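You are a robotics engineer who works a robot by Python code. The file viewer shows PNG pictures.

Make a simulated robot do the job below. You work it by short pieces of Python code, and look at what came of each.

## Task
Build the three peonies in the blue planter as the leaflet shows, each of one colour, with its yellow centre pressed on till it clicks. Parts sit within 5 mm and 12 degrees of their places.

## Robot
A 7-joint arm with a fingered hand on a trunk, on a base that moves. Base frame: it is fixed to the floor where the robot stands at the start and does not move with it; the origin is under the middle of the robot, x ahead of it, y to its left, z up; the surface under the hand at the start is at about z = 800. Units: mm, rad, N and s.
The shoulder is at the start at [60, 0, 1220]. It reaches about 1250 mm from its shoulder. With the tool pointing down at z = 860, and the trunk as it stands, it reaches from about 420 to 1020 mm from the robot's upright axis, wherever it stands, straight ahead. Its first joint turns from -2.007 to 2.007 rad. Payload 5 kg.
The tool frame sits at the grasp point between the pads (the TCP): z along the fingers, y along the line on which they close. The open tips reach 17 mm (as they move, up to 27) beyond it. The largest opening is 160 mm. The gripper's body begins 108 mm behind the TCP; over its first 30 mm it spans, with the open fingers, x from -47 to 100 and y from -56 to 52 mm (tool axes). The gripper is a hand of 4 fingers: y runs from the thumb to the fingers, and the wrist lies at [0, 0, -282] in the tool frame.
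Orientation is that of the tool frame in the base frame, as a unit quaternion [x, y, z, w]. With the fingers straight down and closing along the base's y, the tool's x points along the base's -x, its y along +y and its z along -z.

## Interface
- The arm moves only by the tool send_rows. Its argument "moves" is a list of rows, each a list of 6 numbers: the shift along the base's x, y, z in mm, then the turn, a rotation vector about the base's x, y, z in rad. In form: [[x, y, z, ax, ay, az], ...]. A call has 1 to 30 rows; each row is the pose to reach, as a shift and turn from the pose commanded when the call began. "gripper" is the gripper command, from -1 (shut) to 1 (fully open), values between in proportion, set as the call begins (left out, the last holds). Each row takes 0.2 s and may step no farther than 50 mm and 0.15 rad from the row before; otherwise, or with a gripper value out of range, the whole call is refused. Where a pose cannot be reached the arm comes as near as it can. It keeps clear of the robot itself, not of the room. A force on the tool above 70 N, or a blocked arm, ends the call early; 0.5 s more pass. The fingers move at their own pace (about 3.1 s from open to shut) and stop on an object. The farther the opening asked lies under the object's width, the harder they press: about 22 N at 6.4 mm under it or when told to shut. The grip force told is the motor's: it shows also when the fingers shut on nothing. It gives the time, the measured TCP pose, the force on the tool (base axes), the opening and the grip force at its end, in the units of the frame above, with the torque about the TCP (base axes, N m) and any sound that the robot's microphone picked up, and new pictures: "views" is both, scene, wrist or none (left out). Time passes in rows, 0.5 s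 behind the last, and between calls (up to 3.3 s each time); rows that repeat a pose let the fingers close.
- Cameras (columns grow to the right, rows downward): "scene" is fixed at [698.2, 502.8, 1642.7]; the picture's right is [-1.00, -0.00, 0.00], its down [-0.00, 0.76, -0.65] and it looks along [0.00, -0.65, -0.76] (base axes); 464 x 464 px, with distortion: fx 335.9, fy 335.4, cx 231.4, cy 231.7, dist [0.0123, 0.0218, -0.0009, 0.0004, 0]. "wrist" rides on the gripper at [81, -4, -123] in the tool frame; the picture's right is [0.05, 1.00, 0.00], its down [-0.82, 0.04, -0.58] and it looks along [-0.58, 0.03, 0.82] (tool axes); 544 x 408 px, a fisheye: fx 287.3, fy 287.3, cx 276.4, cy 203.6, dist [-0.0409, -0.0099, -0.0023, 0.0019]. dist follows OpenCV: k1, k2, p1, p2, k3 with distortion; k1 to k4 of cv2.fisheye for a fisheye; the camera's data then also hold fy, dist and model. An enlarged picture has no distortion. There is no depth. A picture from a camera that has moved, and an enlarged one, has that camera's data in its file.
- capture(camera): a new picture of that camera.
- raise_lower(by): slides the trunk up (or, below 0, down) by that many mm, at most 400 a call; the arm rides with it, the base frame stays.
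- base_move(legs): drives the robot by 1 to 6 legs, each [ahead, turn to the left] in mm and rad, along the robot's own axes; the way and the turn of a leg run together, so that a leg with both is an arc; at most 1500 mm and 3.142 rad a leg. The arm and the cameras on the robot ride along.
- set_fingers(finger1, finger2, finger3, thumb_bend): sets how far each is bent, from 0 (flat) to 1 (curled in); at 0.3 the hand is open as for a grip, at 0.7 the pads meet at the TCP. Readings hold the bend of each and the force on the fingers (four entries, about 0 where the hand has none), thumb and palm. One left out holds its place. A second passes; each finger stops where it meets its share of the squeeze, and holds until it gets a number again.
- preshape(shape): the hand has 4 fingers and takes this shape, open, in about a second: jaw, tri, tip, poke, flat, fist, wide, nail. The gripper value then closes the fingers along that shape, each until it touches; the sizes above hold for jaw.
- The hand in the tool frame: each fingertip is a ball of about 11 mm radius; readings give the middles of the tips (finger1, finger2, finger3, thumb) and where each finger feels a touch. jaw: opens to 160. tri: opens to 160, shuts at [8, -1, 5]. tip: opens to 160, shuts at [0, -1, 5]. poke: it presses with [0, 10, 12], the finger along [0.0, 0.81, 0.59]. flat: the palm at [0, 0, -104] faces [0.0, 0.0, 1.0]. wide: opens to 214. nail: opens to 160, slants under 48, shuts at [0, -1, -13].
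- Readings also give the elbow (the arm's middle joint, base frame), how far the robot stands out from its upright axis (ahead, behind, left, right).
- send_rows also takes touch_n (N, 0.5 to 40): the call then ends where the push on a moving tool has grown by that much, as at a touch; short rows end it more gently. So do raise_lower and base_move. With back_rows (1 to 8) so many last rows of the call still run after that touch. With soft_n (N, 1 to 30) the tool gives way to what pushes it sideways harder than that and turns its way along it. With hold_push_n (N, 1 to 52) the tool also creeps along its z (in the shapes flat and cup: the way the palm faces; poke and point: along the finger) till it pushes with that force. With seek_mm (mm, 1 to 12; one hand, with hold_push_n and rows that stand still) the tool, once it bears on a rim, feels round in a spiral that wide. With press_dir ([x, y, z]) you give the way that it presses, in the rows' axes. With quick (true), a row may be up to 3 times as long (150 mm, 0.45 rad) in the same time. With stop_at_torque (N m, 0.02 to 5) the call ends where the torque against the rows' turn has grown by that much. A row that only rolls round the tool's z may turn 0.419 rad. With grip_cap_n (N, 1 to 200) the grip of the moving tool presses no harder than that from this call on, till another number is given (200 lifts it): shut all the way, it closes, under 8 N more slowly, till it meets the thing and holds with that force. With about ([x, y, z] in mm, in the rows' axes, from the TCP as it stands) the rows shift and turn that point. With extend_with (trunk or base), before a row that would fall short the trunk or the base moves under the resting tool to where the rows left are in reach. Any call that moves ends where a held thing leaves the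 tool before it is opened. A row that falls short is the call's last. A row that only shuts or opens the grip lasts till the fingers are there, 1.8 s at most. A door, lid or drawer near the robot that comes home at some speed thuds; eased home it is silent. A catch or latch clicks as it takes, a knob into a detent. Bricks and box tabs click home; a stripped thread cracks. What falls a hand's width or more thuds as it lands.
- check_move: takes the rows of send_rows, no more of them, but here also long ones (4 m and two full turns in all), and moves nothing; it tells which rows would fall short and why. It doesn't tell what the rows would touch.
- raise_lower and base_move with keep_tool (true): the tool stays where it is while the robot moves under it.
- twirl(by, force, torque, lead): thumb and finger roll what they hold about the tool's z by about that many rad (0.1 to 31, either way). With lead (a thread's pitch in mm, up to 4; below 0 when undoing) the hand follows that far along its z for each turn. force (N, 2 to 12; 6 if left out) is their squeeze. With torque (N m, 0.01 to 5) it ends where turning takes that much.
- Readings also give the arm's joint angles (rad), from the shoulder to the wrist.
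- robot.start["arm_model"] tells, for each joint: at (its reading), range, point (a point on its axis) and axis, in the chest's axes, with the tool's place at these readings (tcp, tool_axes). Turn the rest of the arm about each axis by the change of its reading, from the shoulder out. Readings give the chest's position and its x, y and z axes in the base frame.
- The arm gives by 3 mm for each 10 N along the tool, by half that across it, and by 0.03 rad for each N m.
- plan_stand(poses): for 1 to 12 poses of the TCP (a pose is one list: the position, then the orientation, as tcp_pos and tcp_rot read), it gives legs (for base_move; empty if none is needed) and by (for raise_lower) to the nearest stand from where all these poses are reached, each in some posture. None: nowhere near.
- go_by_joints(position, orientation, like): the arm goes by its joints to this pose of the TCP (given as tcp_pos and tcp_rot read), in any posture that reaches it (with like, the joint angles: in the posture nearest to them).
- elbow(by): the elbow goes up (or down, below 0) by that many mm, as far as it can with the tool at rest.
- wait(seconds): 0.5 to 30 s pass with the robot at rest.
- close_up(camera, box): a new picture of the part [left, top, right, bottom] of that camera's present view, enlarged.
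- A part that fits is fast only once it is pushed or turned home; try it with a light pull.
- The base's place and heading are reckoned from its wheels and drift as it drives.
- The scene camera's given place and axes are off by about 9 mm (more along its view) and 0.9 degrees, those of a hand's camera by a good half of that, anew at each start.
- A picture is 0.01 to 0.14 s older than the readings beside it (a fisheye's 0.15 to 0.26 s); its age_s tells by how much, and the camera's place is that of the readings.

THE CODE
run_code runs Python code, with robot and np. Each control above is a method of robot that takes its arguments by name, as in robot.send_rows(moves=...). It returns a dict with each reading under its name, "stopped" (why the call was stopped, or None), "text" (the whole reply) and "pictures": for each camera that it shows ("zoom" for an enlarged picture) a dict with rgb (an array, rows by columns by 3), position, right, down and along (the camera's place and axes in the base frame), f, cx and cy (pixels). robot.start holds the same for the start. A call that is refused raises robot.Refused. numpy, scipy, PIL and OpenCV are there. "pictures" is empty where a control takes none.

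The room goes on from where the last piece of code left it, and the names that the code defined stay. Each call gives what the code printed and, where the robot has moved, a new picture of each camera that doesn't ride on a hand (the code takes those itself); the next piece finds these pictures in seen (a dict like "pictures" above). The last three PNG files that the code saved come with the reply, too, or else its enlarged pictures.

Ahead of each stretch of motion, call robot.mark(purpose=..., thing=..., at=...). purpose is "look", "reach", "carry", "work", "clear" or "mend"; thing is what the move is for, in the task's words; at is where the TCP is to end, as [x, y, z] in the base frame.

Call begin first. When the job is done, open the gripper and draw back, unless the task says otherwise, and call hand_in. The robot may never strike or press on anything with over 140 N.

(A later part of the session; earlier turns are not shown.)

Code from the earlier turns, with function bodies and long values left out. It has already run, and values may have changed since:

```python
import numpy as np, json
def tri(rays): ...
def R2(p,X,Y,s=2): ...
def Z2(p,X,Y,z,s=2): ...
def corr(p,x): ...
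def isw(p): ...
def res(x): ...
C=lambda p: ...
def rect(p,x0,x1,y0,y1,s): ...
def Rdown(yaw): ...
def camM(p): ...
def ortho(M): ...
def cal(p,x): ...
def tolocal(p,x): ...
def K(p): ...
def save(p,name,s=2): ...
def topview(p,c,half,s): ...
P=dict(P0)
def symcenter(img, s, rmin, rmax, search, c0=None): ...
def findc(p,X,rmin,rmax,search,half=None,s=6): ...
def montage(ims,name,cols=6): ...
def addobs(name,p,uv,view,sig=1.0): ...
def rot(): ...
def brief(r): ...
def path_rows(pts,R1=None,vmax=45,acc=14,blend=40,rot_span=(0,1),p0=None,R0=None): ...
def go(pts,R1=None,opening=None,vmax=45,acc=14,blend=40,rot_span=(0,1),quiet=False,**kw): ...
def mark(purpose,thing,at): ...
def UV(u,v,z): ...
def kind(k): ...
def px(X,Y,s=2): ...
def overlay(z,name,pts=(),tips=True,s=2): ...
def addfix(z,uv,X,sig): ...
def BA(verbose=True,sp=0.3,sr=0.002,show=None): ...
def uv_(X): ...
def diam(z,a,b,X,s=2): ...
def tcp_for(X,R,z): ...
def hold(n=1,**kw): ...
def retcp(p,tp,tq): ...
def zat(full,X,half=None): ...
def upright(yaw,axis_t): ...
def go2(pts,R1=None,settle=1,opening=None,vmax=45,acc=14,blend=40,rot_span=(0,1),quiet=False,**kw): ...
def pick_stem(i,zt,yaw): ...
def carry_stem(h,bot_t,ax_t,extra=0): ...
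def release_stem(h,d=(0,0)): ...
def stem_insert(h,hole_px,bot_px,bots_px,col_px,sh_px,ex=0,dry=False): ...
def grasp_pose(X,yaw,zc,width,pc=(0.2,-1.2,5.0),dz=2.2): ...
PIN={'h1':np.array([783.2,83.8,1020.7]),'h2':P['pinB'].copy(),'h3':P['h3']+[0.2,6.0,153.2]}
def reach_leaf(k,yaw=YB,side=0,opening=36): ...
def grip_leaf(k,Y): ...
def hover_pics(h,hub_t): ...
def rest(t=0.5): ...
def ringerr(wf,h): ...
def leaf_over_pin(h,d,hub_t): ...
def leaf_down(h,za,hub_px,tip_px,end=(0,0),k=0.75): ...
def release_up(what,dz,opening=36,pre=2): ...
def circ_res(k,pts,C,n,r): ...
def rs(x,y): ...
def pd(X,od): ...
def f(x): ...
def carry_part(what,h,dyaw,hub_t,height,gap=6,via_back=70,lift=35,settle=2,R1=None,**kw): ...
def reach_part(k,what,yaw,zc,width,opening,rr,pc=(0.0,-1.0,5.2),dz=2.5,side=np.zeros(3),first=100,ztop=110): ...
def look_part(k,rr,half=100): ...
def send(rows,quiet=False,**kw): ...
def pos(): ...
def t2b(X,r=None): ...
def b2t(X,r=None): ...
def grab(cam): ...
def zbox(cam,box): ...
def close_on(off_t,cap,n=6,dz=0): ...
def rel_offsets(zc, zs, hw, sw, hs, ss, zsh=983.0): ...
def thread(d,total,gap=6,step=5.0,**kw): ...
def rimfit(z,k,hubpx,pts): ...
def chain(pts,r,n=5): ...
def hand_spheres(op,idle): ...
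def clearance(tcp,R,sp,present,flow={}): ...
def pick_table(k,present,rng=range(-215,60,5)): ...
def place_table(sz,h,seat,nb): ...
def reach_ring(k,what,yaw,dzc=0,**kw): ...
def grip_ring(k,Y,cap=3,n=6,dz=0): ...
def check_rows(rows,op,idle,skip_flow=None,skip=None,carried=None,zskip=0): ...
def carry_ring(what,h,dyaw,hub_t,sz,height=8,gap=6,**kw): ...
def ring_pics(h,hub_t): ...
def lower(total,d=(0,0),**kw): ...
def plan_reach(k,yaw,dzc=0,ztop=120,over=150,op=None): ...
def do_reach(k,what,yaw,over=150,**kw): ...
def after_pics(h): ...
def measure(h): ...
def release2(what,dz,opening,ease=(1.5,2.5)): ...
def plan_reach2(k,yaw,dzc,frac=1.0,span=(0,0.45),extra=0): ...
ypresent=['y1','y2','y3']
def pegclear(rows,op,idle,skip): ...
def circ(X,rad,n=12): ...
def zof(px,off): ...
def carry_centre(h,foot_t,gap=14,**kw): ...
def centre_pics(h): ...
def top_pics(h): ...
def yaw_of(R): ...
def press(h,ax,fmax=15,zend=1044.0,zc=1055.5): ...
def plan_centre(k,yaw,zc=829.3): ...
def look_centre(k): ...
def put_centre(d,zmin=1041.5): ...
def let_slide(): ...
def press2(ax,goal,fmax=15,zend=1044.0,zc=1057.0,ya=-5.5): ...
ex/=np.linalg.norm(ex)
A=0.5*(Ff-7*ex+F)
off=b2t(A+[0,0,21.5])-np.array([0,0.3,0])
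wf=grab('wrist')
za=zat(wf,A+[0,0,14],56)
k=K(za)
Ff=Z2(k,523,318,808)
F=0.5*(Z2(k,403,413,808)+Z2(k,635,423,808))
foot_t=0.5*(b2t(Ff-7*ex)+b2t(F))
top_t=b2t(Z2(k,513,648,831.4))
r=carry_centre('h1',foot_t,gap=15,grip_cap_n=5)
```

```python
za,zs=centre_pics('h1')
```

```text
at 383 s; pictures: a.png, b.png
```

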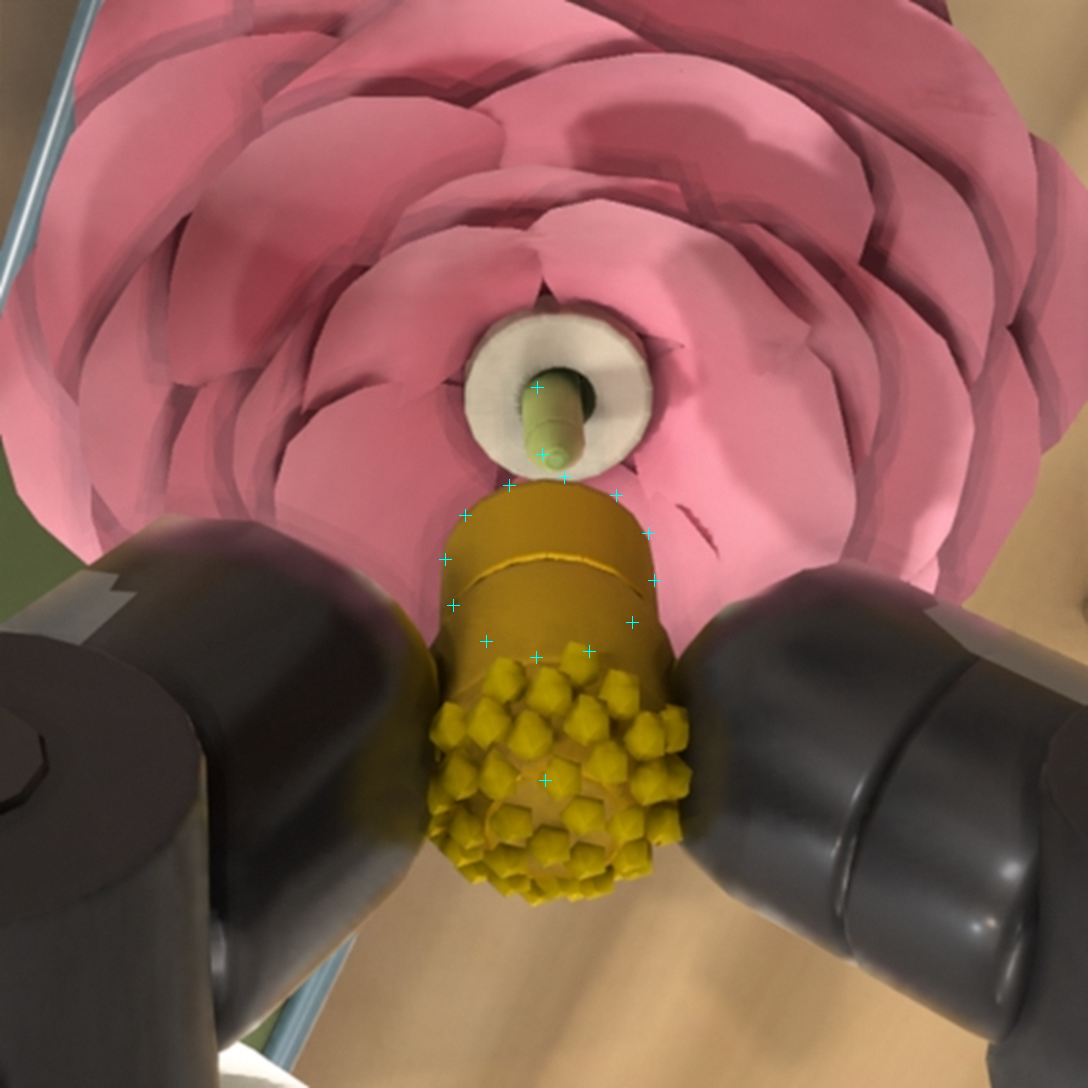

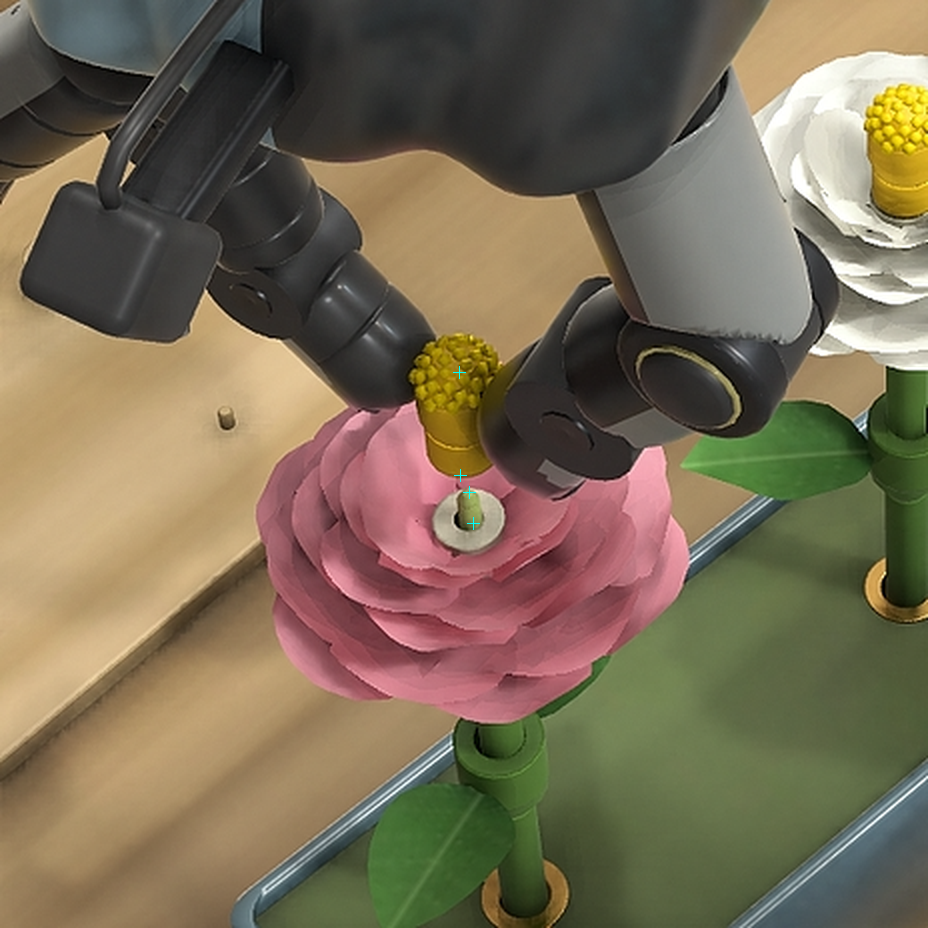

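```python
ey=rot().apply([0,1,0]); ey[2]=0; ey/=np.linalg.norm(ey)
r=put_centre((-0.15*ex+0.75*ey)[:2],zmin=1042.6)
za,zs=centre_pics('h1')
```

```text
clock:385.6 | tcp_pos:[784.1, 84.1, 1042.7] | tcp_rot:[0.841, 0.54, 0.013, 0.023] | contact_force:[-0.5, 0.9, 2.2] | wrist_torque:[-0.02, 0.0, 0.01] | gripper_width:13.4 | gripper_force:5.4 | finger forces:[0.0, 6.0, 0.0, 0.0, 6.9, 0.1] | fingertips:[[29.7, 99.3, 2.0], [0.0, 14.6, 6.6], [-30.6, 100.1, 1.9], [-0.2, -19.3, 3.0]]
   >> None ['touch: [-, [1.8, 9.0, 7.2], -, [-2.7, -11.6, 6.7]]', "joints allow a turn about the tool's z of: [4.189, -4.014]"]
   est [ 784.33   83.59 1042.63]
[-0.5, 0.9, 2.2] [None, [1.8, 9.0, 7.2], None, [-2.7, -11.6, 6.7]] None
at 386 s; pictures: scene, a.png, b.png
```

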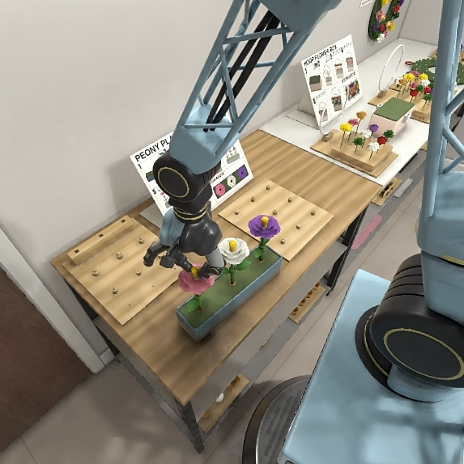

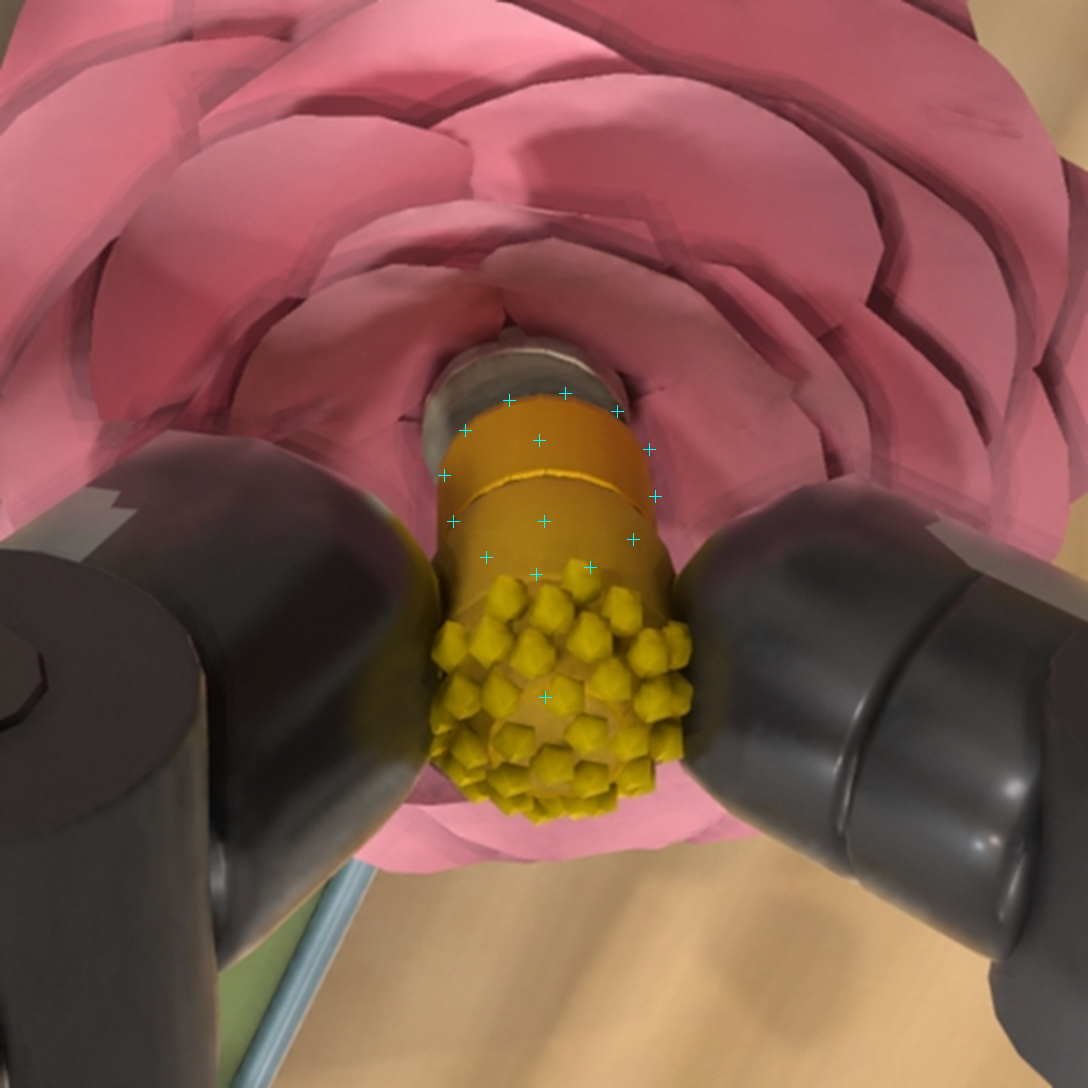

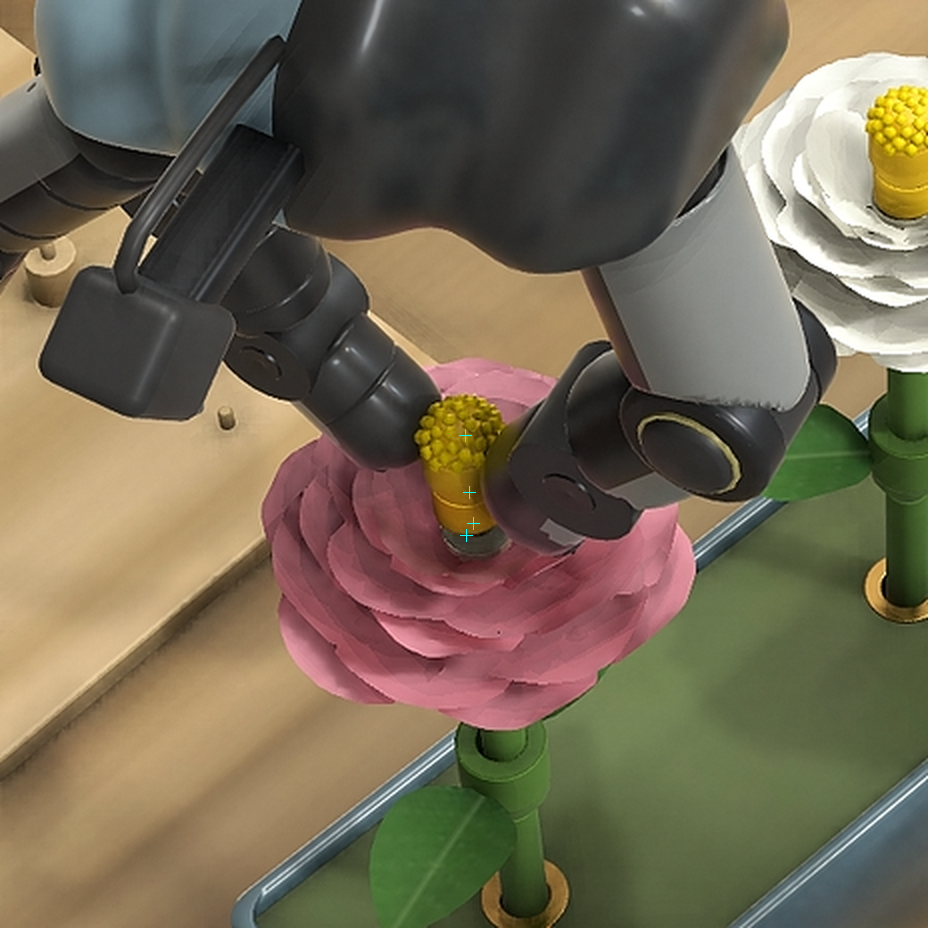

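```python
mark('clear','yellow centre',pos()+[0,0,18])
rows=[[0,0,0.8,0,0,0],[0,0,1.3,0,0,0],[0,0,4,0,0,0],[0,0,10,0,0,0],[0,0,15.5,0,0,0],[0,0,18,0,0,0]]
r=send(rows,gripper=22/80-1)
za,zs=top_pics('h1')
```

```text
clock:388.1 | tcp_pos:[784.5, 83.6, 1060.6] | tcp_rot:[0.841, 0.54, 0.013, 0.023] | contact_force:[0.3, -0.6, 0.0] | wrist_torque:[-0.02, 0.01, 0.01] | gripper_width:22.1 | gripper_force:0.0 | finger forces:[0.1, 0.0, 0.0, 0.1, 0.1, 0.0] | fingertips:[[29.9, 125.3, -16.1], [0.1, 20.8, 5.5], [-30.2, 125.0, -15.0], [0.4, -23.7, 4.1]]
   >> None ["joints allow a turn about the tool's z of: [4.189, -4.014]"]
   est [ 784.38   83.59 1060.62]
at 388 s; pictures: scene, a.png, b.png
```

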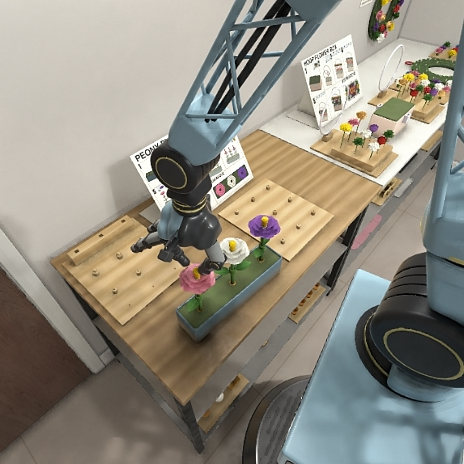

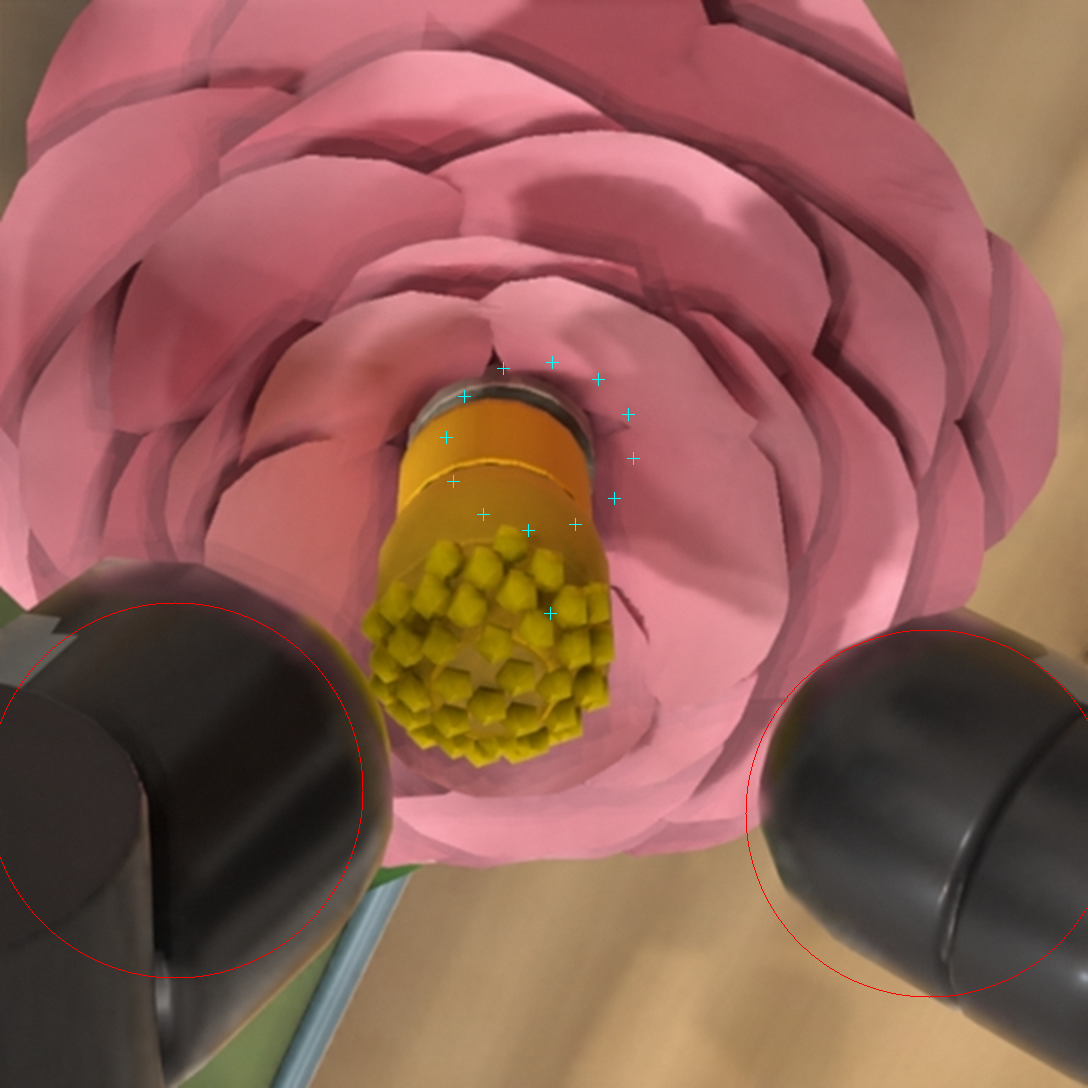

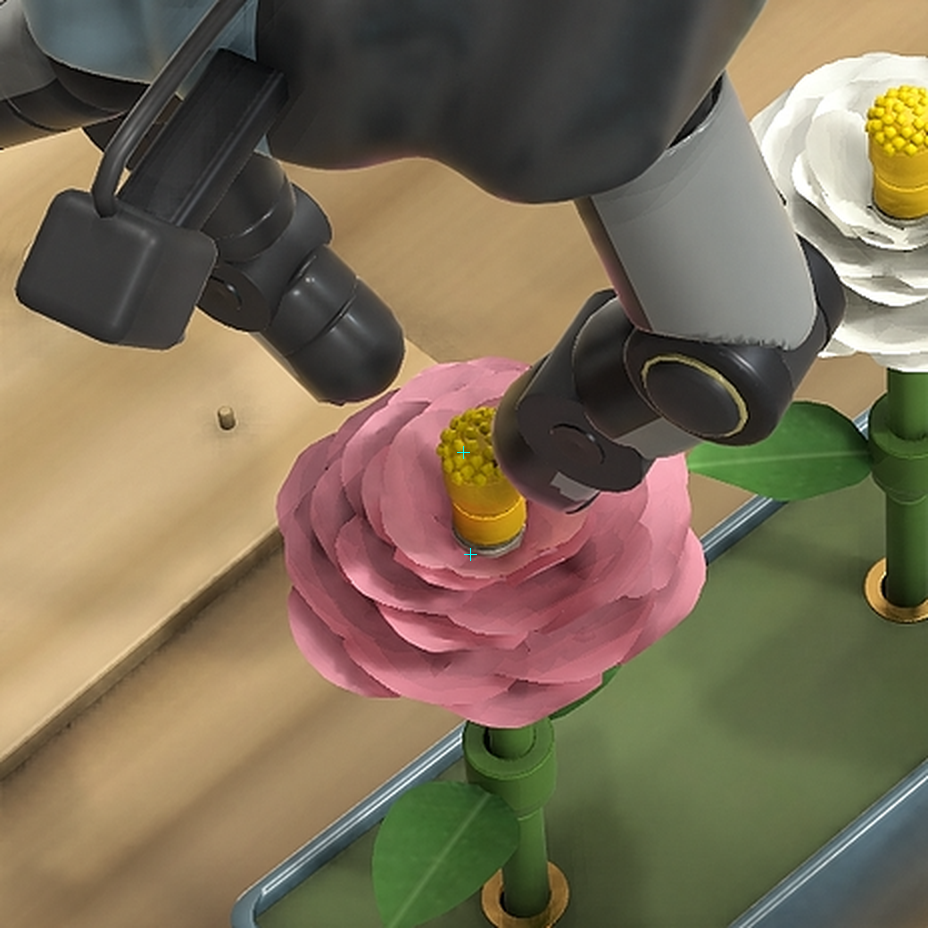

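```python
Ts=Z2(K(zs),480,446,1036.0); Tw=Z2(K(za),488,655,1036.0); print(Ts,Tw,PIN['h1'])
T=0.5*(Ts+Tw)
r=press2(T,PIN['h1'],ya=-3.2)
za,zs=top_pics('h1')
```

```text
[ 780.28   83.93 1036.  ] [ 779.04   83.69 1036.  ] [ 783.6   83.8 1020.6]
clock:391.2 | tcp_pos:[787.5, 82.2, 1055.2] | tcp_rot:[0.844, 0.536, 0.002, 0.001] | contact_force:[0.1, 0.2, 4.8] | wrist_torque:[-0.01, 0.0, 0.0] | gripper_width:0.0 | gripper_force:5.2 | finger forces:[0.0, 5.9, 0.1, 0.1, 5.6, 0.1] | fingertips:[[30.3, 112.7, -4.9], [-0.5, 6.6, 6.4], [-29.7, 112.7, -5.4], [0.3, -10.2, 3.9]]
   >> stopped in row 13: the force on the tool changed by as much as was asked; the commanded pose now lies on the row's line, as far along as the tool got ['touch: [-, [0.8, 1.4, 11.9], -, [-0.1, -4.3, 10.6]]', "joints allow a turn about the tool's z of: [4.189, -4.014]", 'heard: snap', "stopped in row 13: the force on the tool changed by as much as was asked; the commanded pose now lies on the row's line, as far along as the tool got"]
   est [ 787.     82.33 1055.2 ]
heard snap [0.1, 0.2, 4.8] [None, [0.8, 1.4, 11.9], None, [-0.1, -4.3, 10.6]]
at 391 s; pictures: scene, a.png, b.png
```

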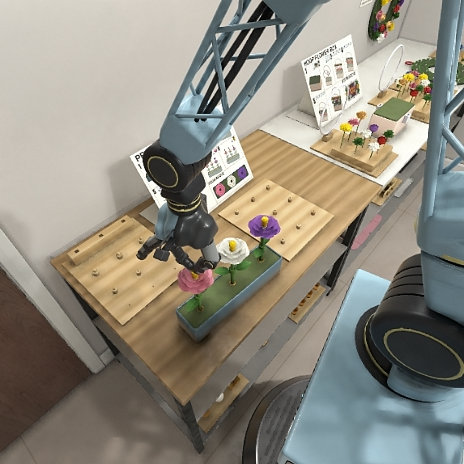

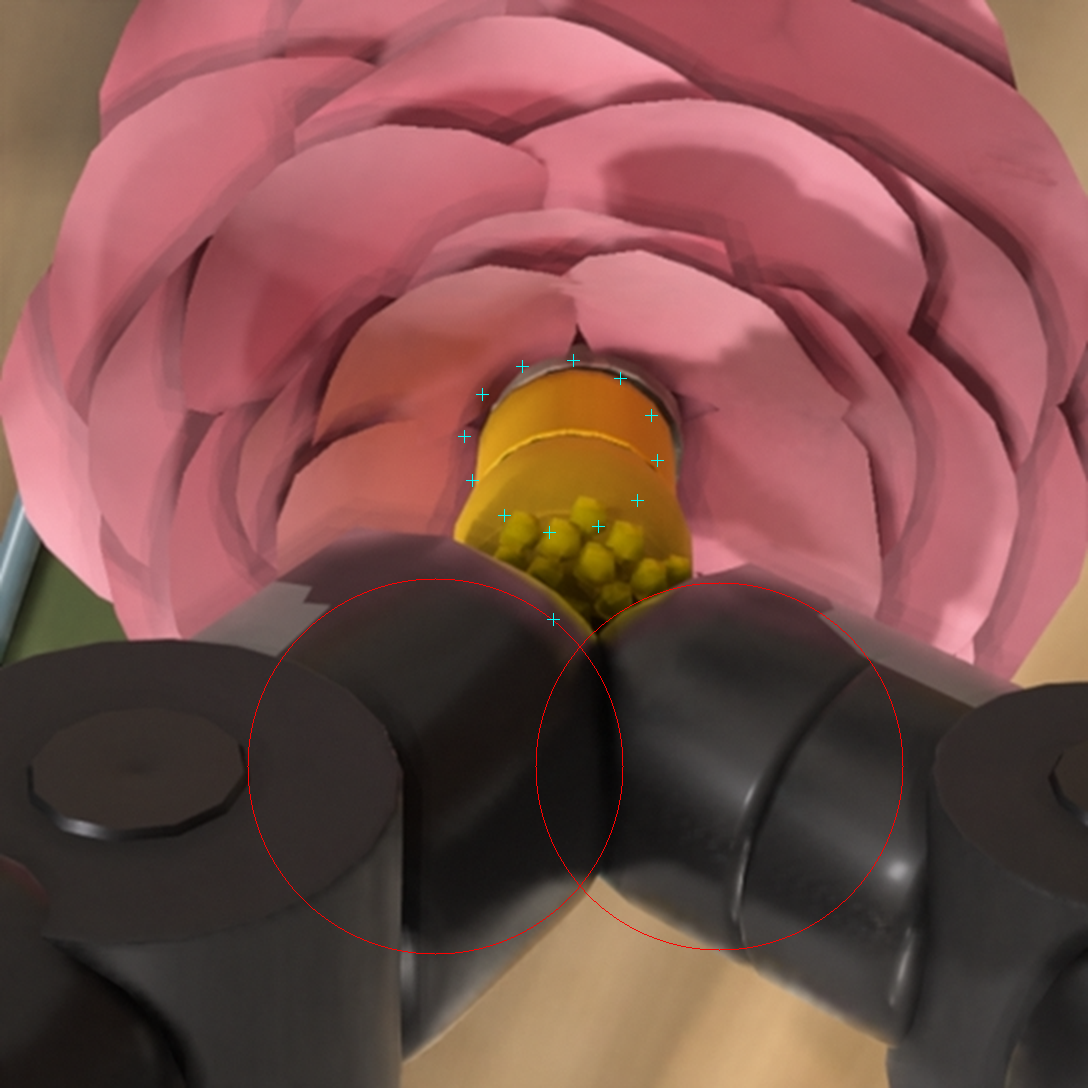

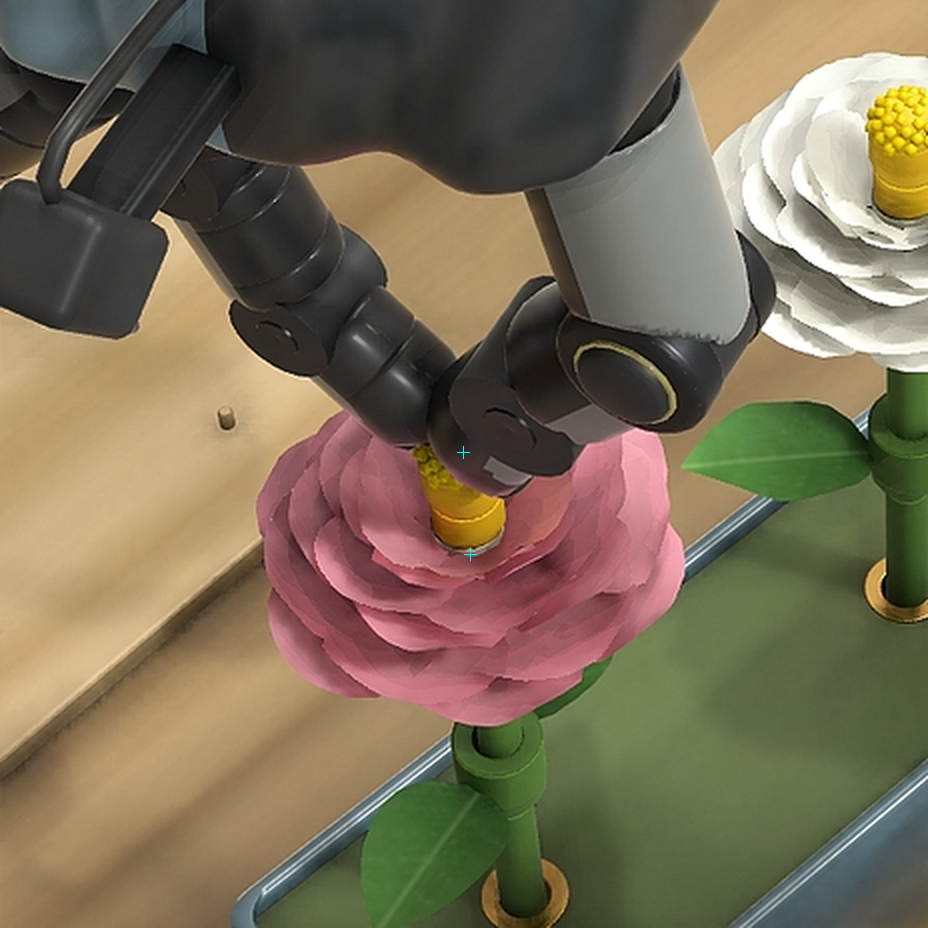

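```python
mark('clear','yellow centre',pos()+[0,0,32])
r=send([[0,0,z_,0,0,0] for z_ in (0.8,3.5,10,20,28,32)])
print(r.get('heard'))
```

```text
clock:393.0 | tcp_pos:[786.5, 80.9, 1085.2] | tcp_rot:[0.844, 0.536, 0.002, 0.001] | contact_force:[-0.1, -0.3, 0.3] | wrist_torque:[-0.02, -0.01, -0.04] | gripper_width:0.0 | gripper_force:11.7 | finger forces:[0.1, 0.1, 0.0, 0.1, 0.0, 0.0] | fingertips:[[30.1, 97.4, 3.0], [0.8, 6.0, 5.1], [-29.7, 96.9, 2.7], [0.2, -9.8, 3.2]]
   >> None ["joints allow a turn about the tool's z of: [3.142, -4.014]"]
   est [ 786.85   81.9  1086.6 ]
None
at 393 s; pictures: scene
```

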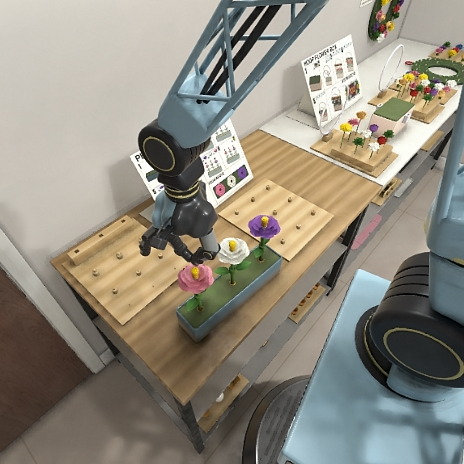

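```python
za,zs=top_pics('h1')
sf=grab('scene')
zall=zat(sf,P['h2']+[0,0,85],62); save(zall,'c.png')
```

```text
at 393 s; pictures: a.png, b.png, c.png
```

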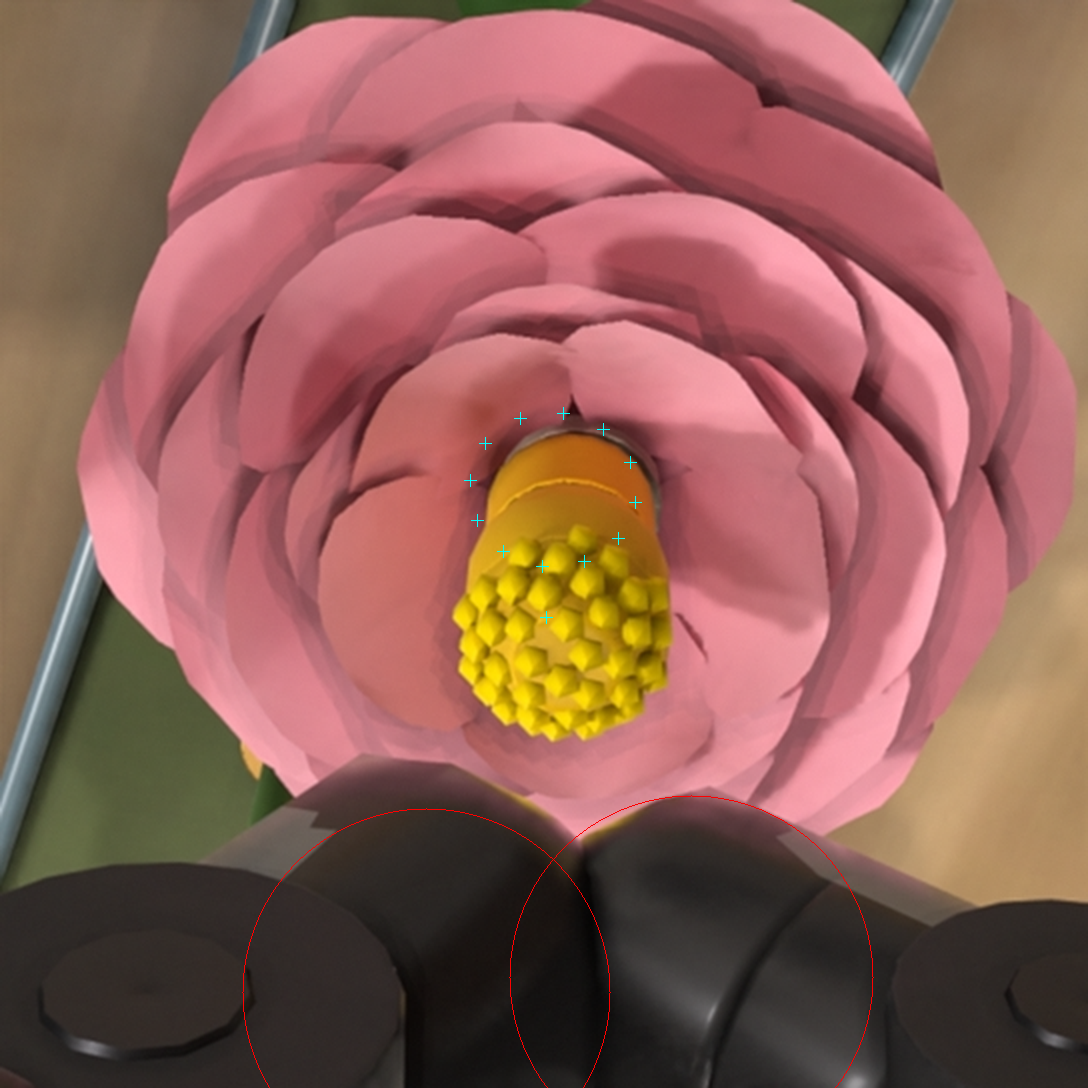

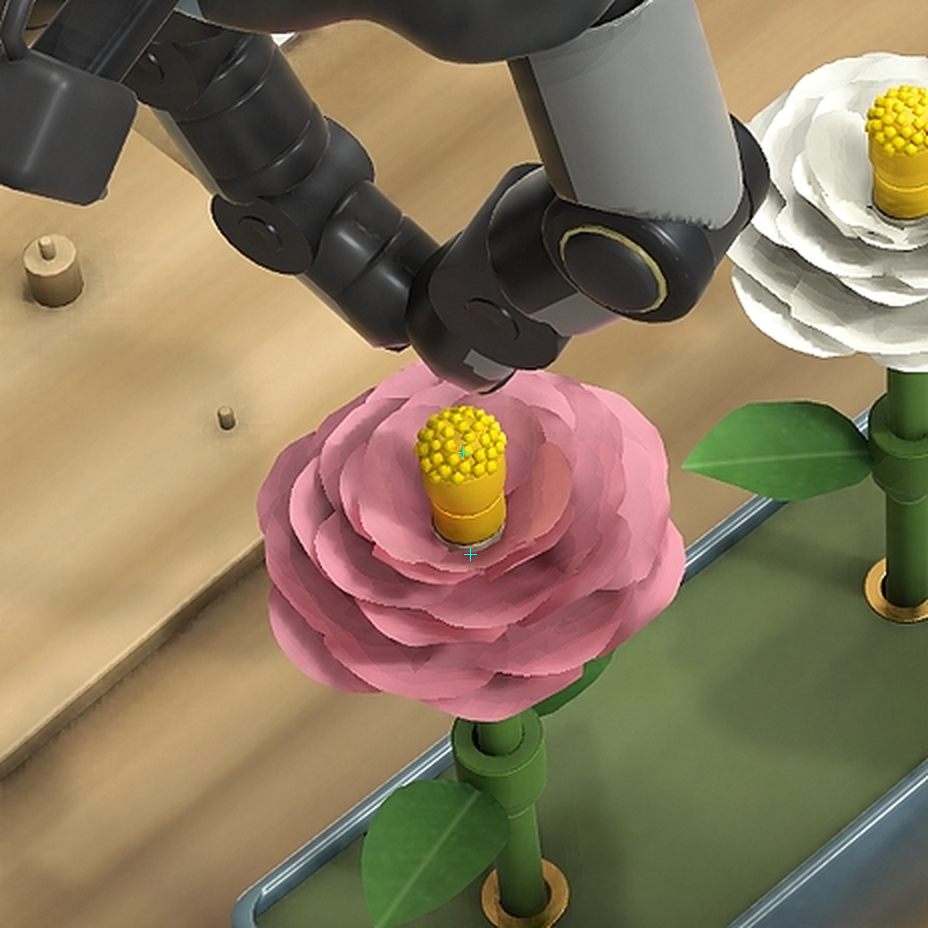

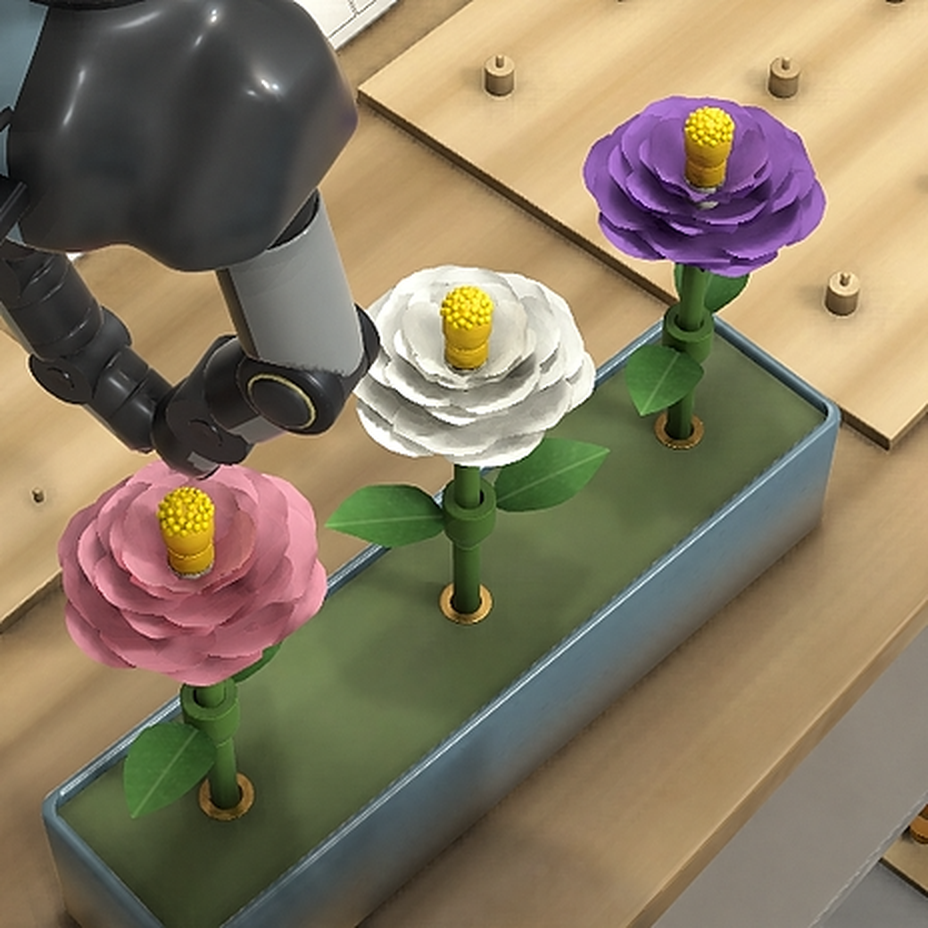

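```python
k=K(zall)
for h,tips,hub,ring,top in (('h1',[(134,818)],(209,703),(227,796),(186,511)),('h2',[(326,524),(610,451)],(469,500),(466,603),(467,308)),('h3',[(642,415)],(688,325),(679,430),(709,127))):
    H=Z2(k,*hub,931.6); Rg=Z2(k,*ring,867.4); T=Z2(k,*top,1035.0)
    an=[]
    for t_ in tips:
        v=Z2(k,*t_,937.5)-H; an.append(round((np.degrees(np.arctan2(v[1],v[0]))-44.9+90)%180-90,1))
    print(h,'leaf angles',an,'hole',Rg[:2],'leaf hub',(H-Rg)[:2],'top',(T-Rg)[:2])
print({h:P[h] for h in('h1','h2','h3')})
```

```text
h1 leaf angles [np.float64(22.2)] hole [783.73  84.15] leaf hub [1.16 1.7 ] top [ 0.33 -1.56]
h2 leaf angles [np.float64(-27.6), np.float64(-25.1)] hole [702.25   3.35] leaf hub [-1.09 -0.39] top [-0.43 -1.14]
h3 leaf angles [np.float64(23.4)] hole [620.84 -77.85] leaf hub [0.67 0.11] top [ 0.18 -1.69]
{'h1': array([784.07,  83.72, 867.38]), 'h2': array([702.44,   2.69, 867.4 ]), 'h3': array([620.84, -78.38, 867.39])}
at 393 s; pictures: none, as the robot has not moved
```

```python
p=pos(); t=p+[-20,45,150]
rows=path_rows([p+[0,0,70],t],None,40,10,[40])
print(check_rows(rows,160,0),robot.check_move(moves=rows)['text'][:60])
mark('clear','peonies',t)
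r=send(rows+[rows[-1]]*2,gripper=1,grip_cap_n=200)
print(r.get('heard'))
```

```text
(np.float64(59.6), 'flh1', 0) every row is in reach
fingertips at the last pose, as now be
clock:395.5 | tcp_pos:[766.7, 127.4, 1236.7] | tcp_rot:[0.844, 0.536, 0.002, 0.001] | contact_force:[-0.3, -0.4, -0.7] | wrist_torque:[0.0, -0.02, 0.02] | gripper_width:159.3 | gripper_force:0.1 | finger forces:[0.1, 0.1, 0.0, 0.0, 0.0, 0.0] | fingertips:[[30.0, 125.5, -14.7], [0.3, 90.6, 7.0], [-30.3, 124.5, -15.0], [0.0, -93.1, 3.9]]
   >> None ['mean force: [-0.06, 0.12, 0.19]', "joints allow a turn about the tool's z of: [2.967, -2.967]"]
   est [ 766.81  127.05 1236.63]
None
at 395 s; pictures: scene
```

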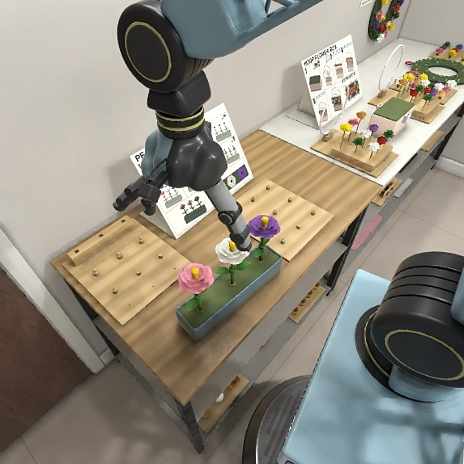

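```python
sf=grab('scene'); wf=grab('wrist')
zall2=zat(sf,P['h2']+[0,0,85],62); save(zall2,'a.png')
zw=zat(wf,P['h2']+[0,0,140],110); save(zw,'b.png')
zl=zat(wf,UV(150,835,850),70); save(zl,'c.png')
```

```text
at 395 s; pictures: a.png, b.png, c.png
```

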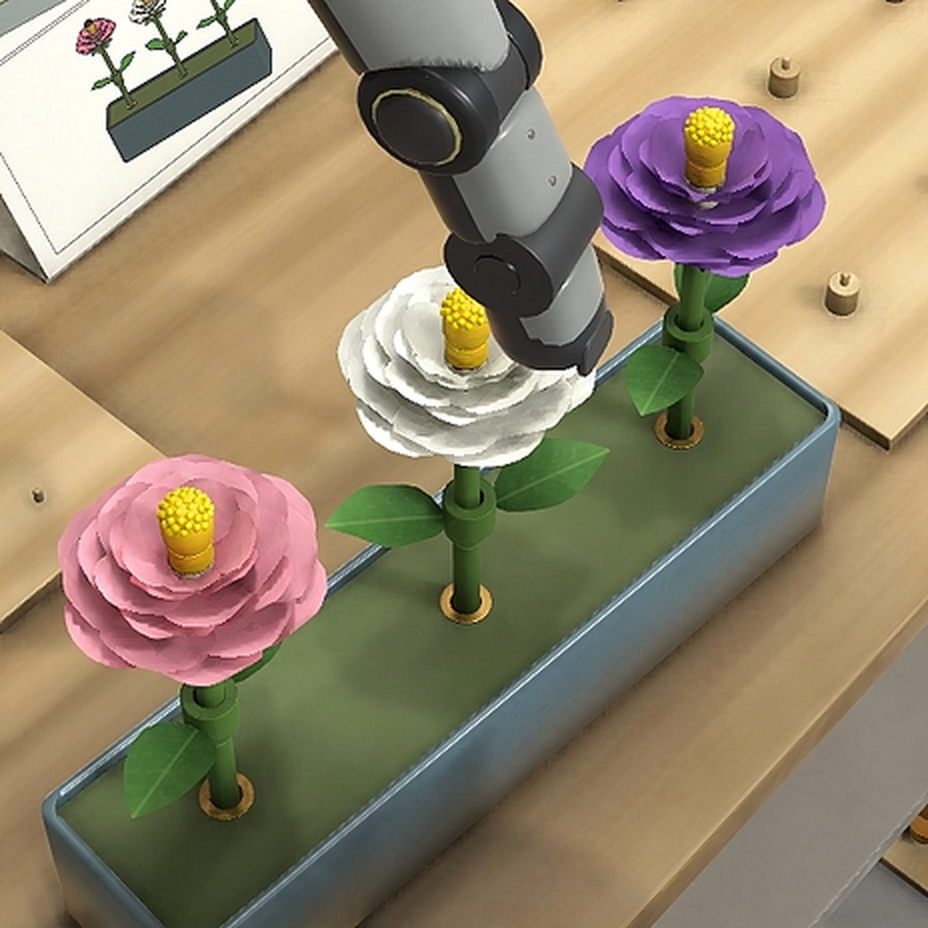

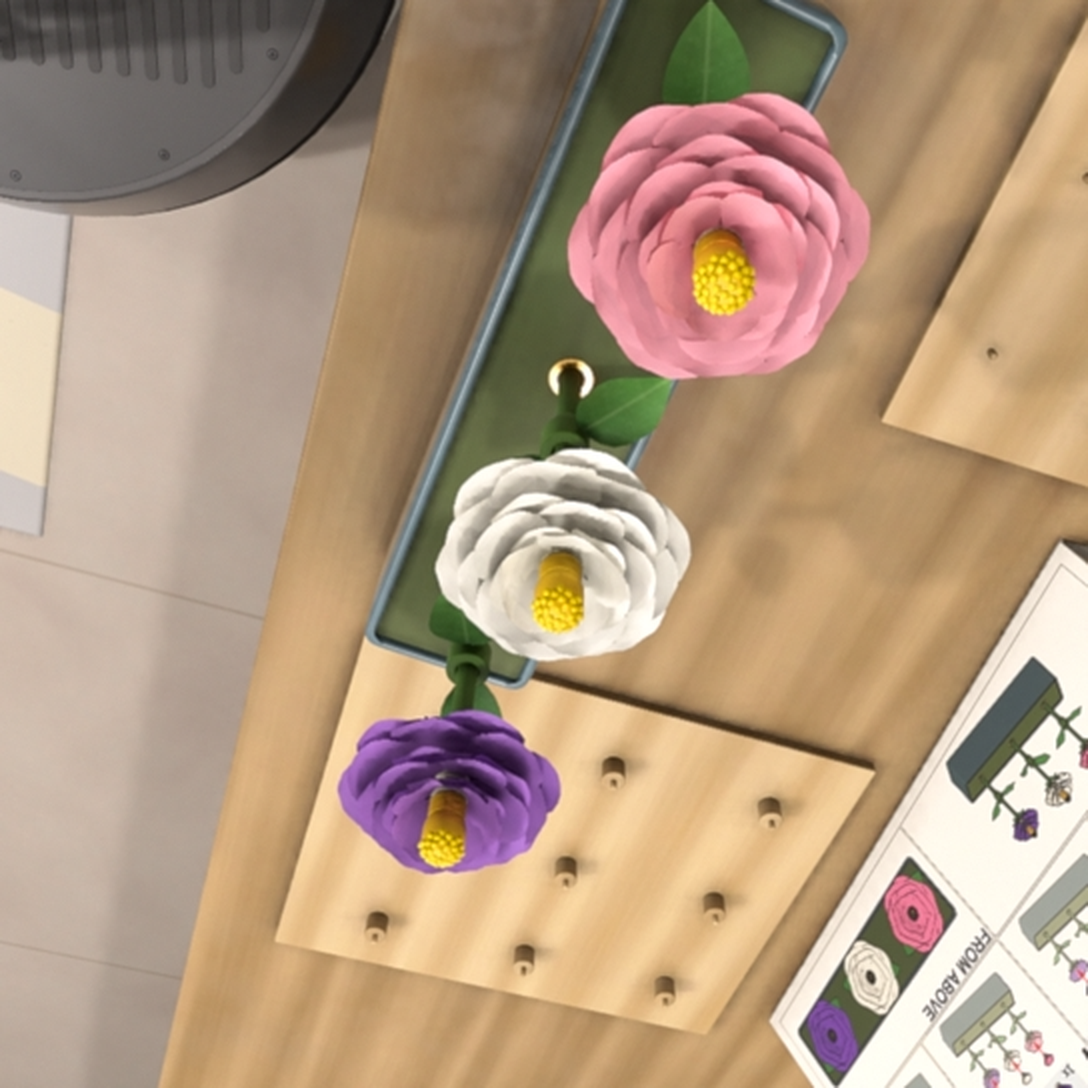

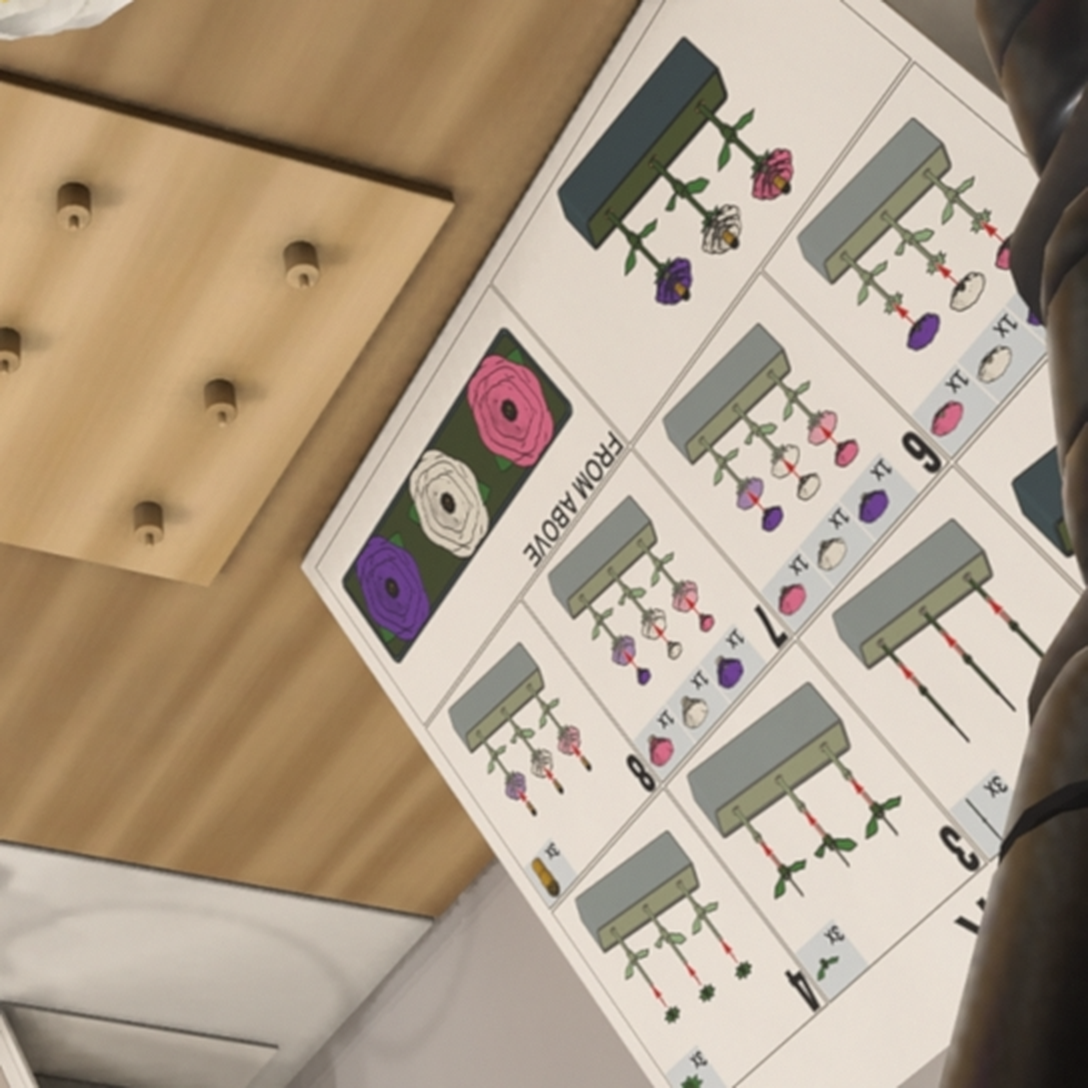

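Request:
hand_in()

```text
Handed in.
```

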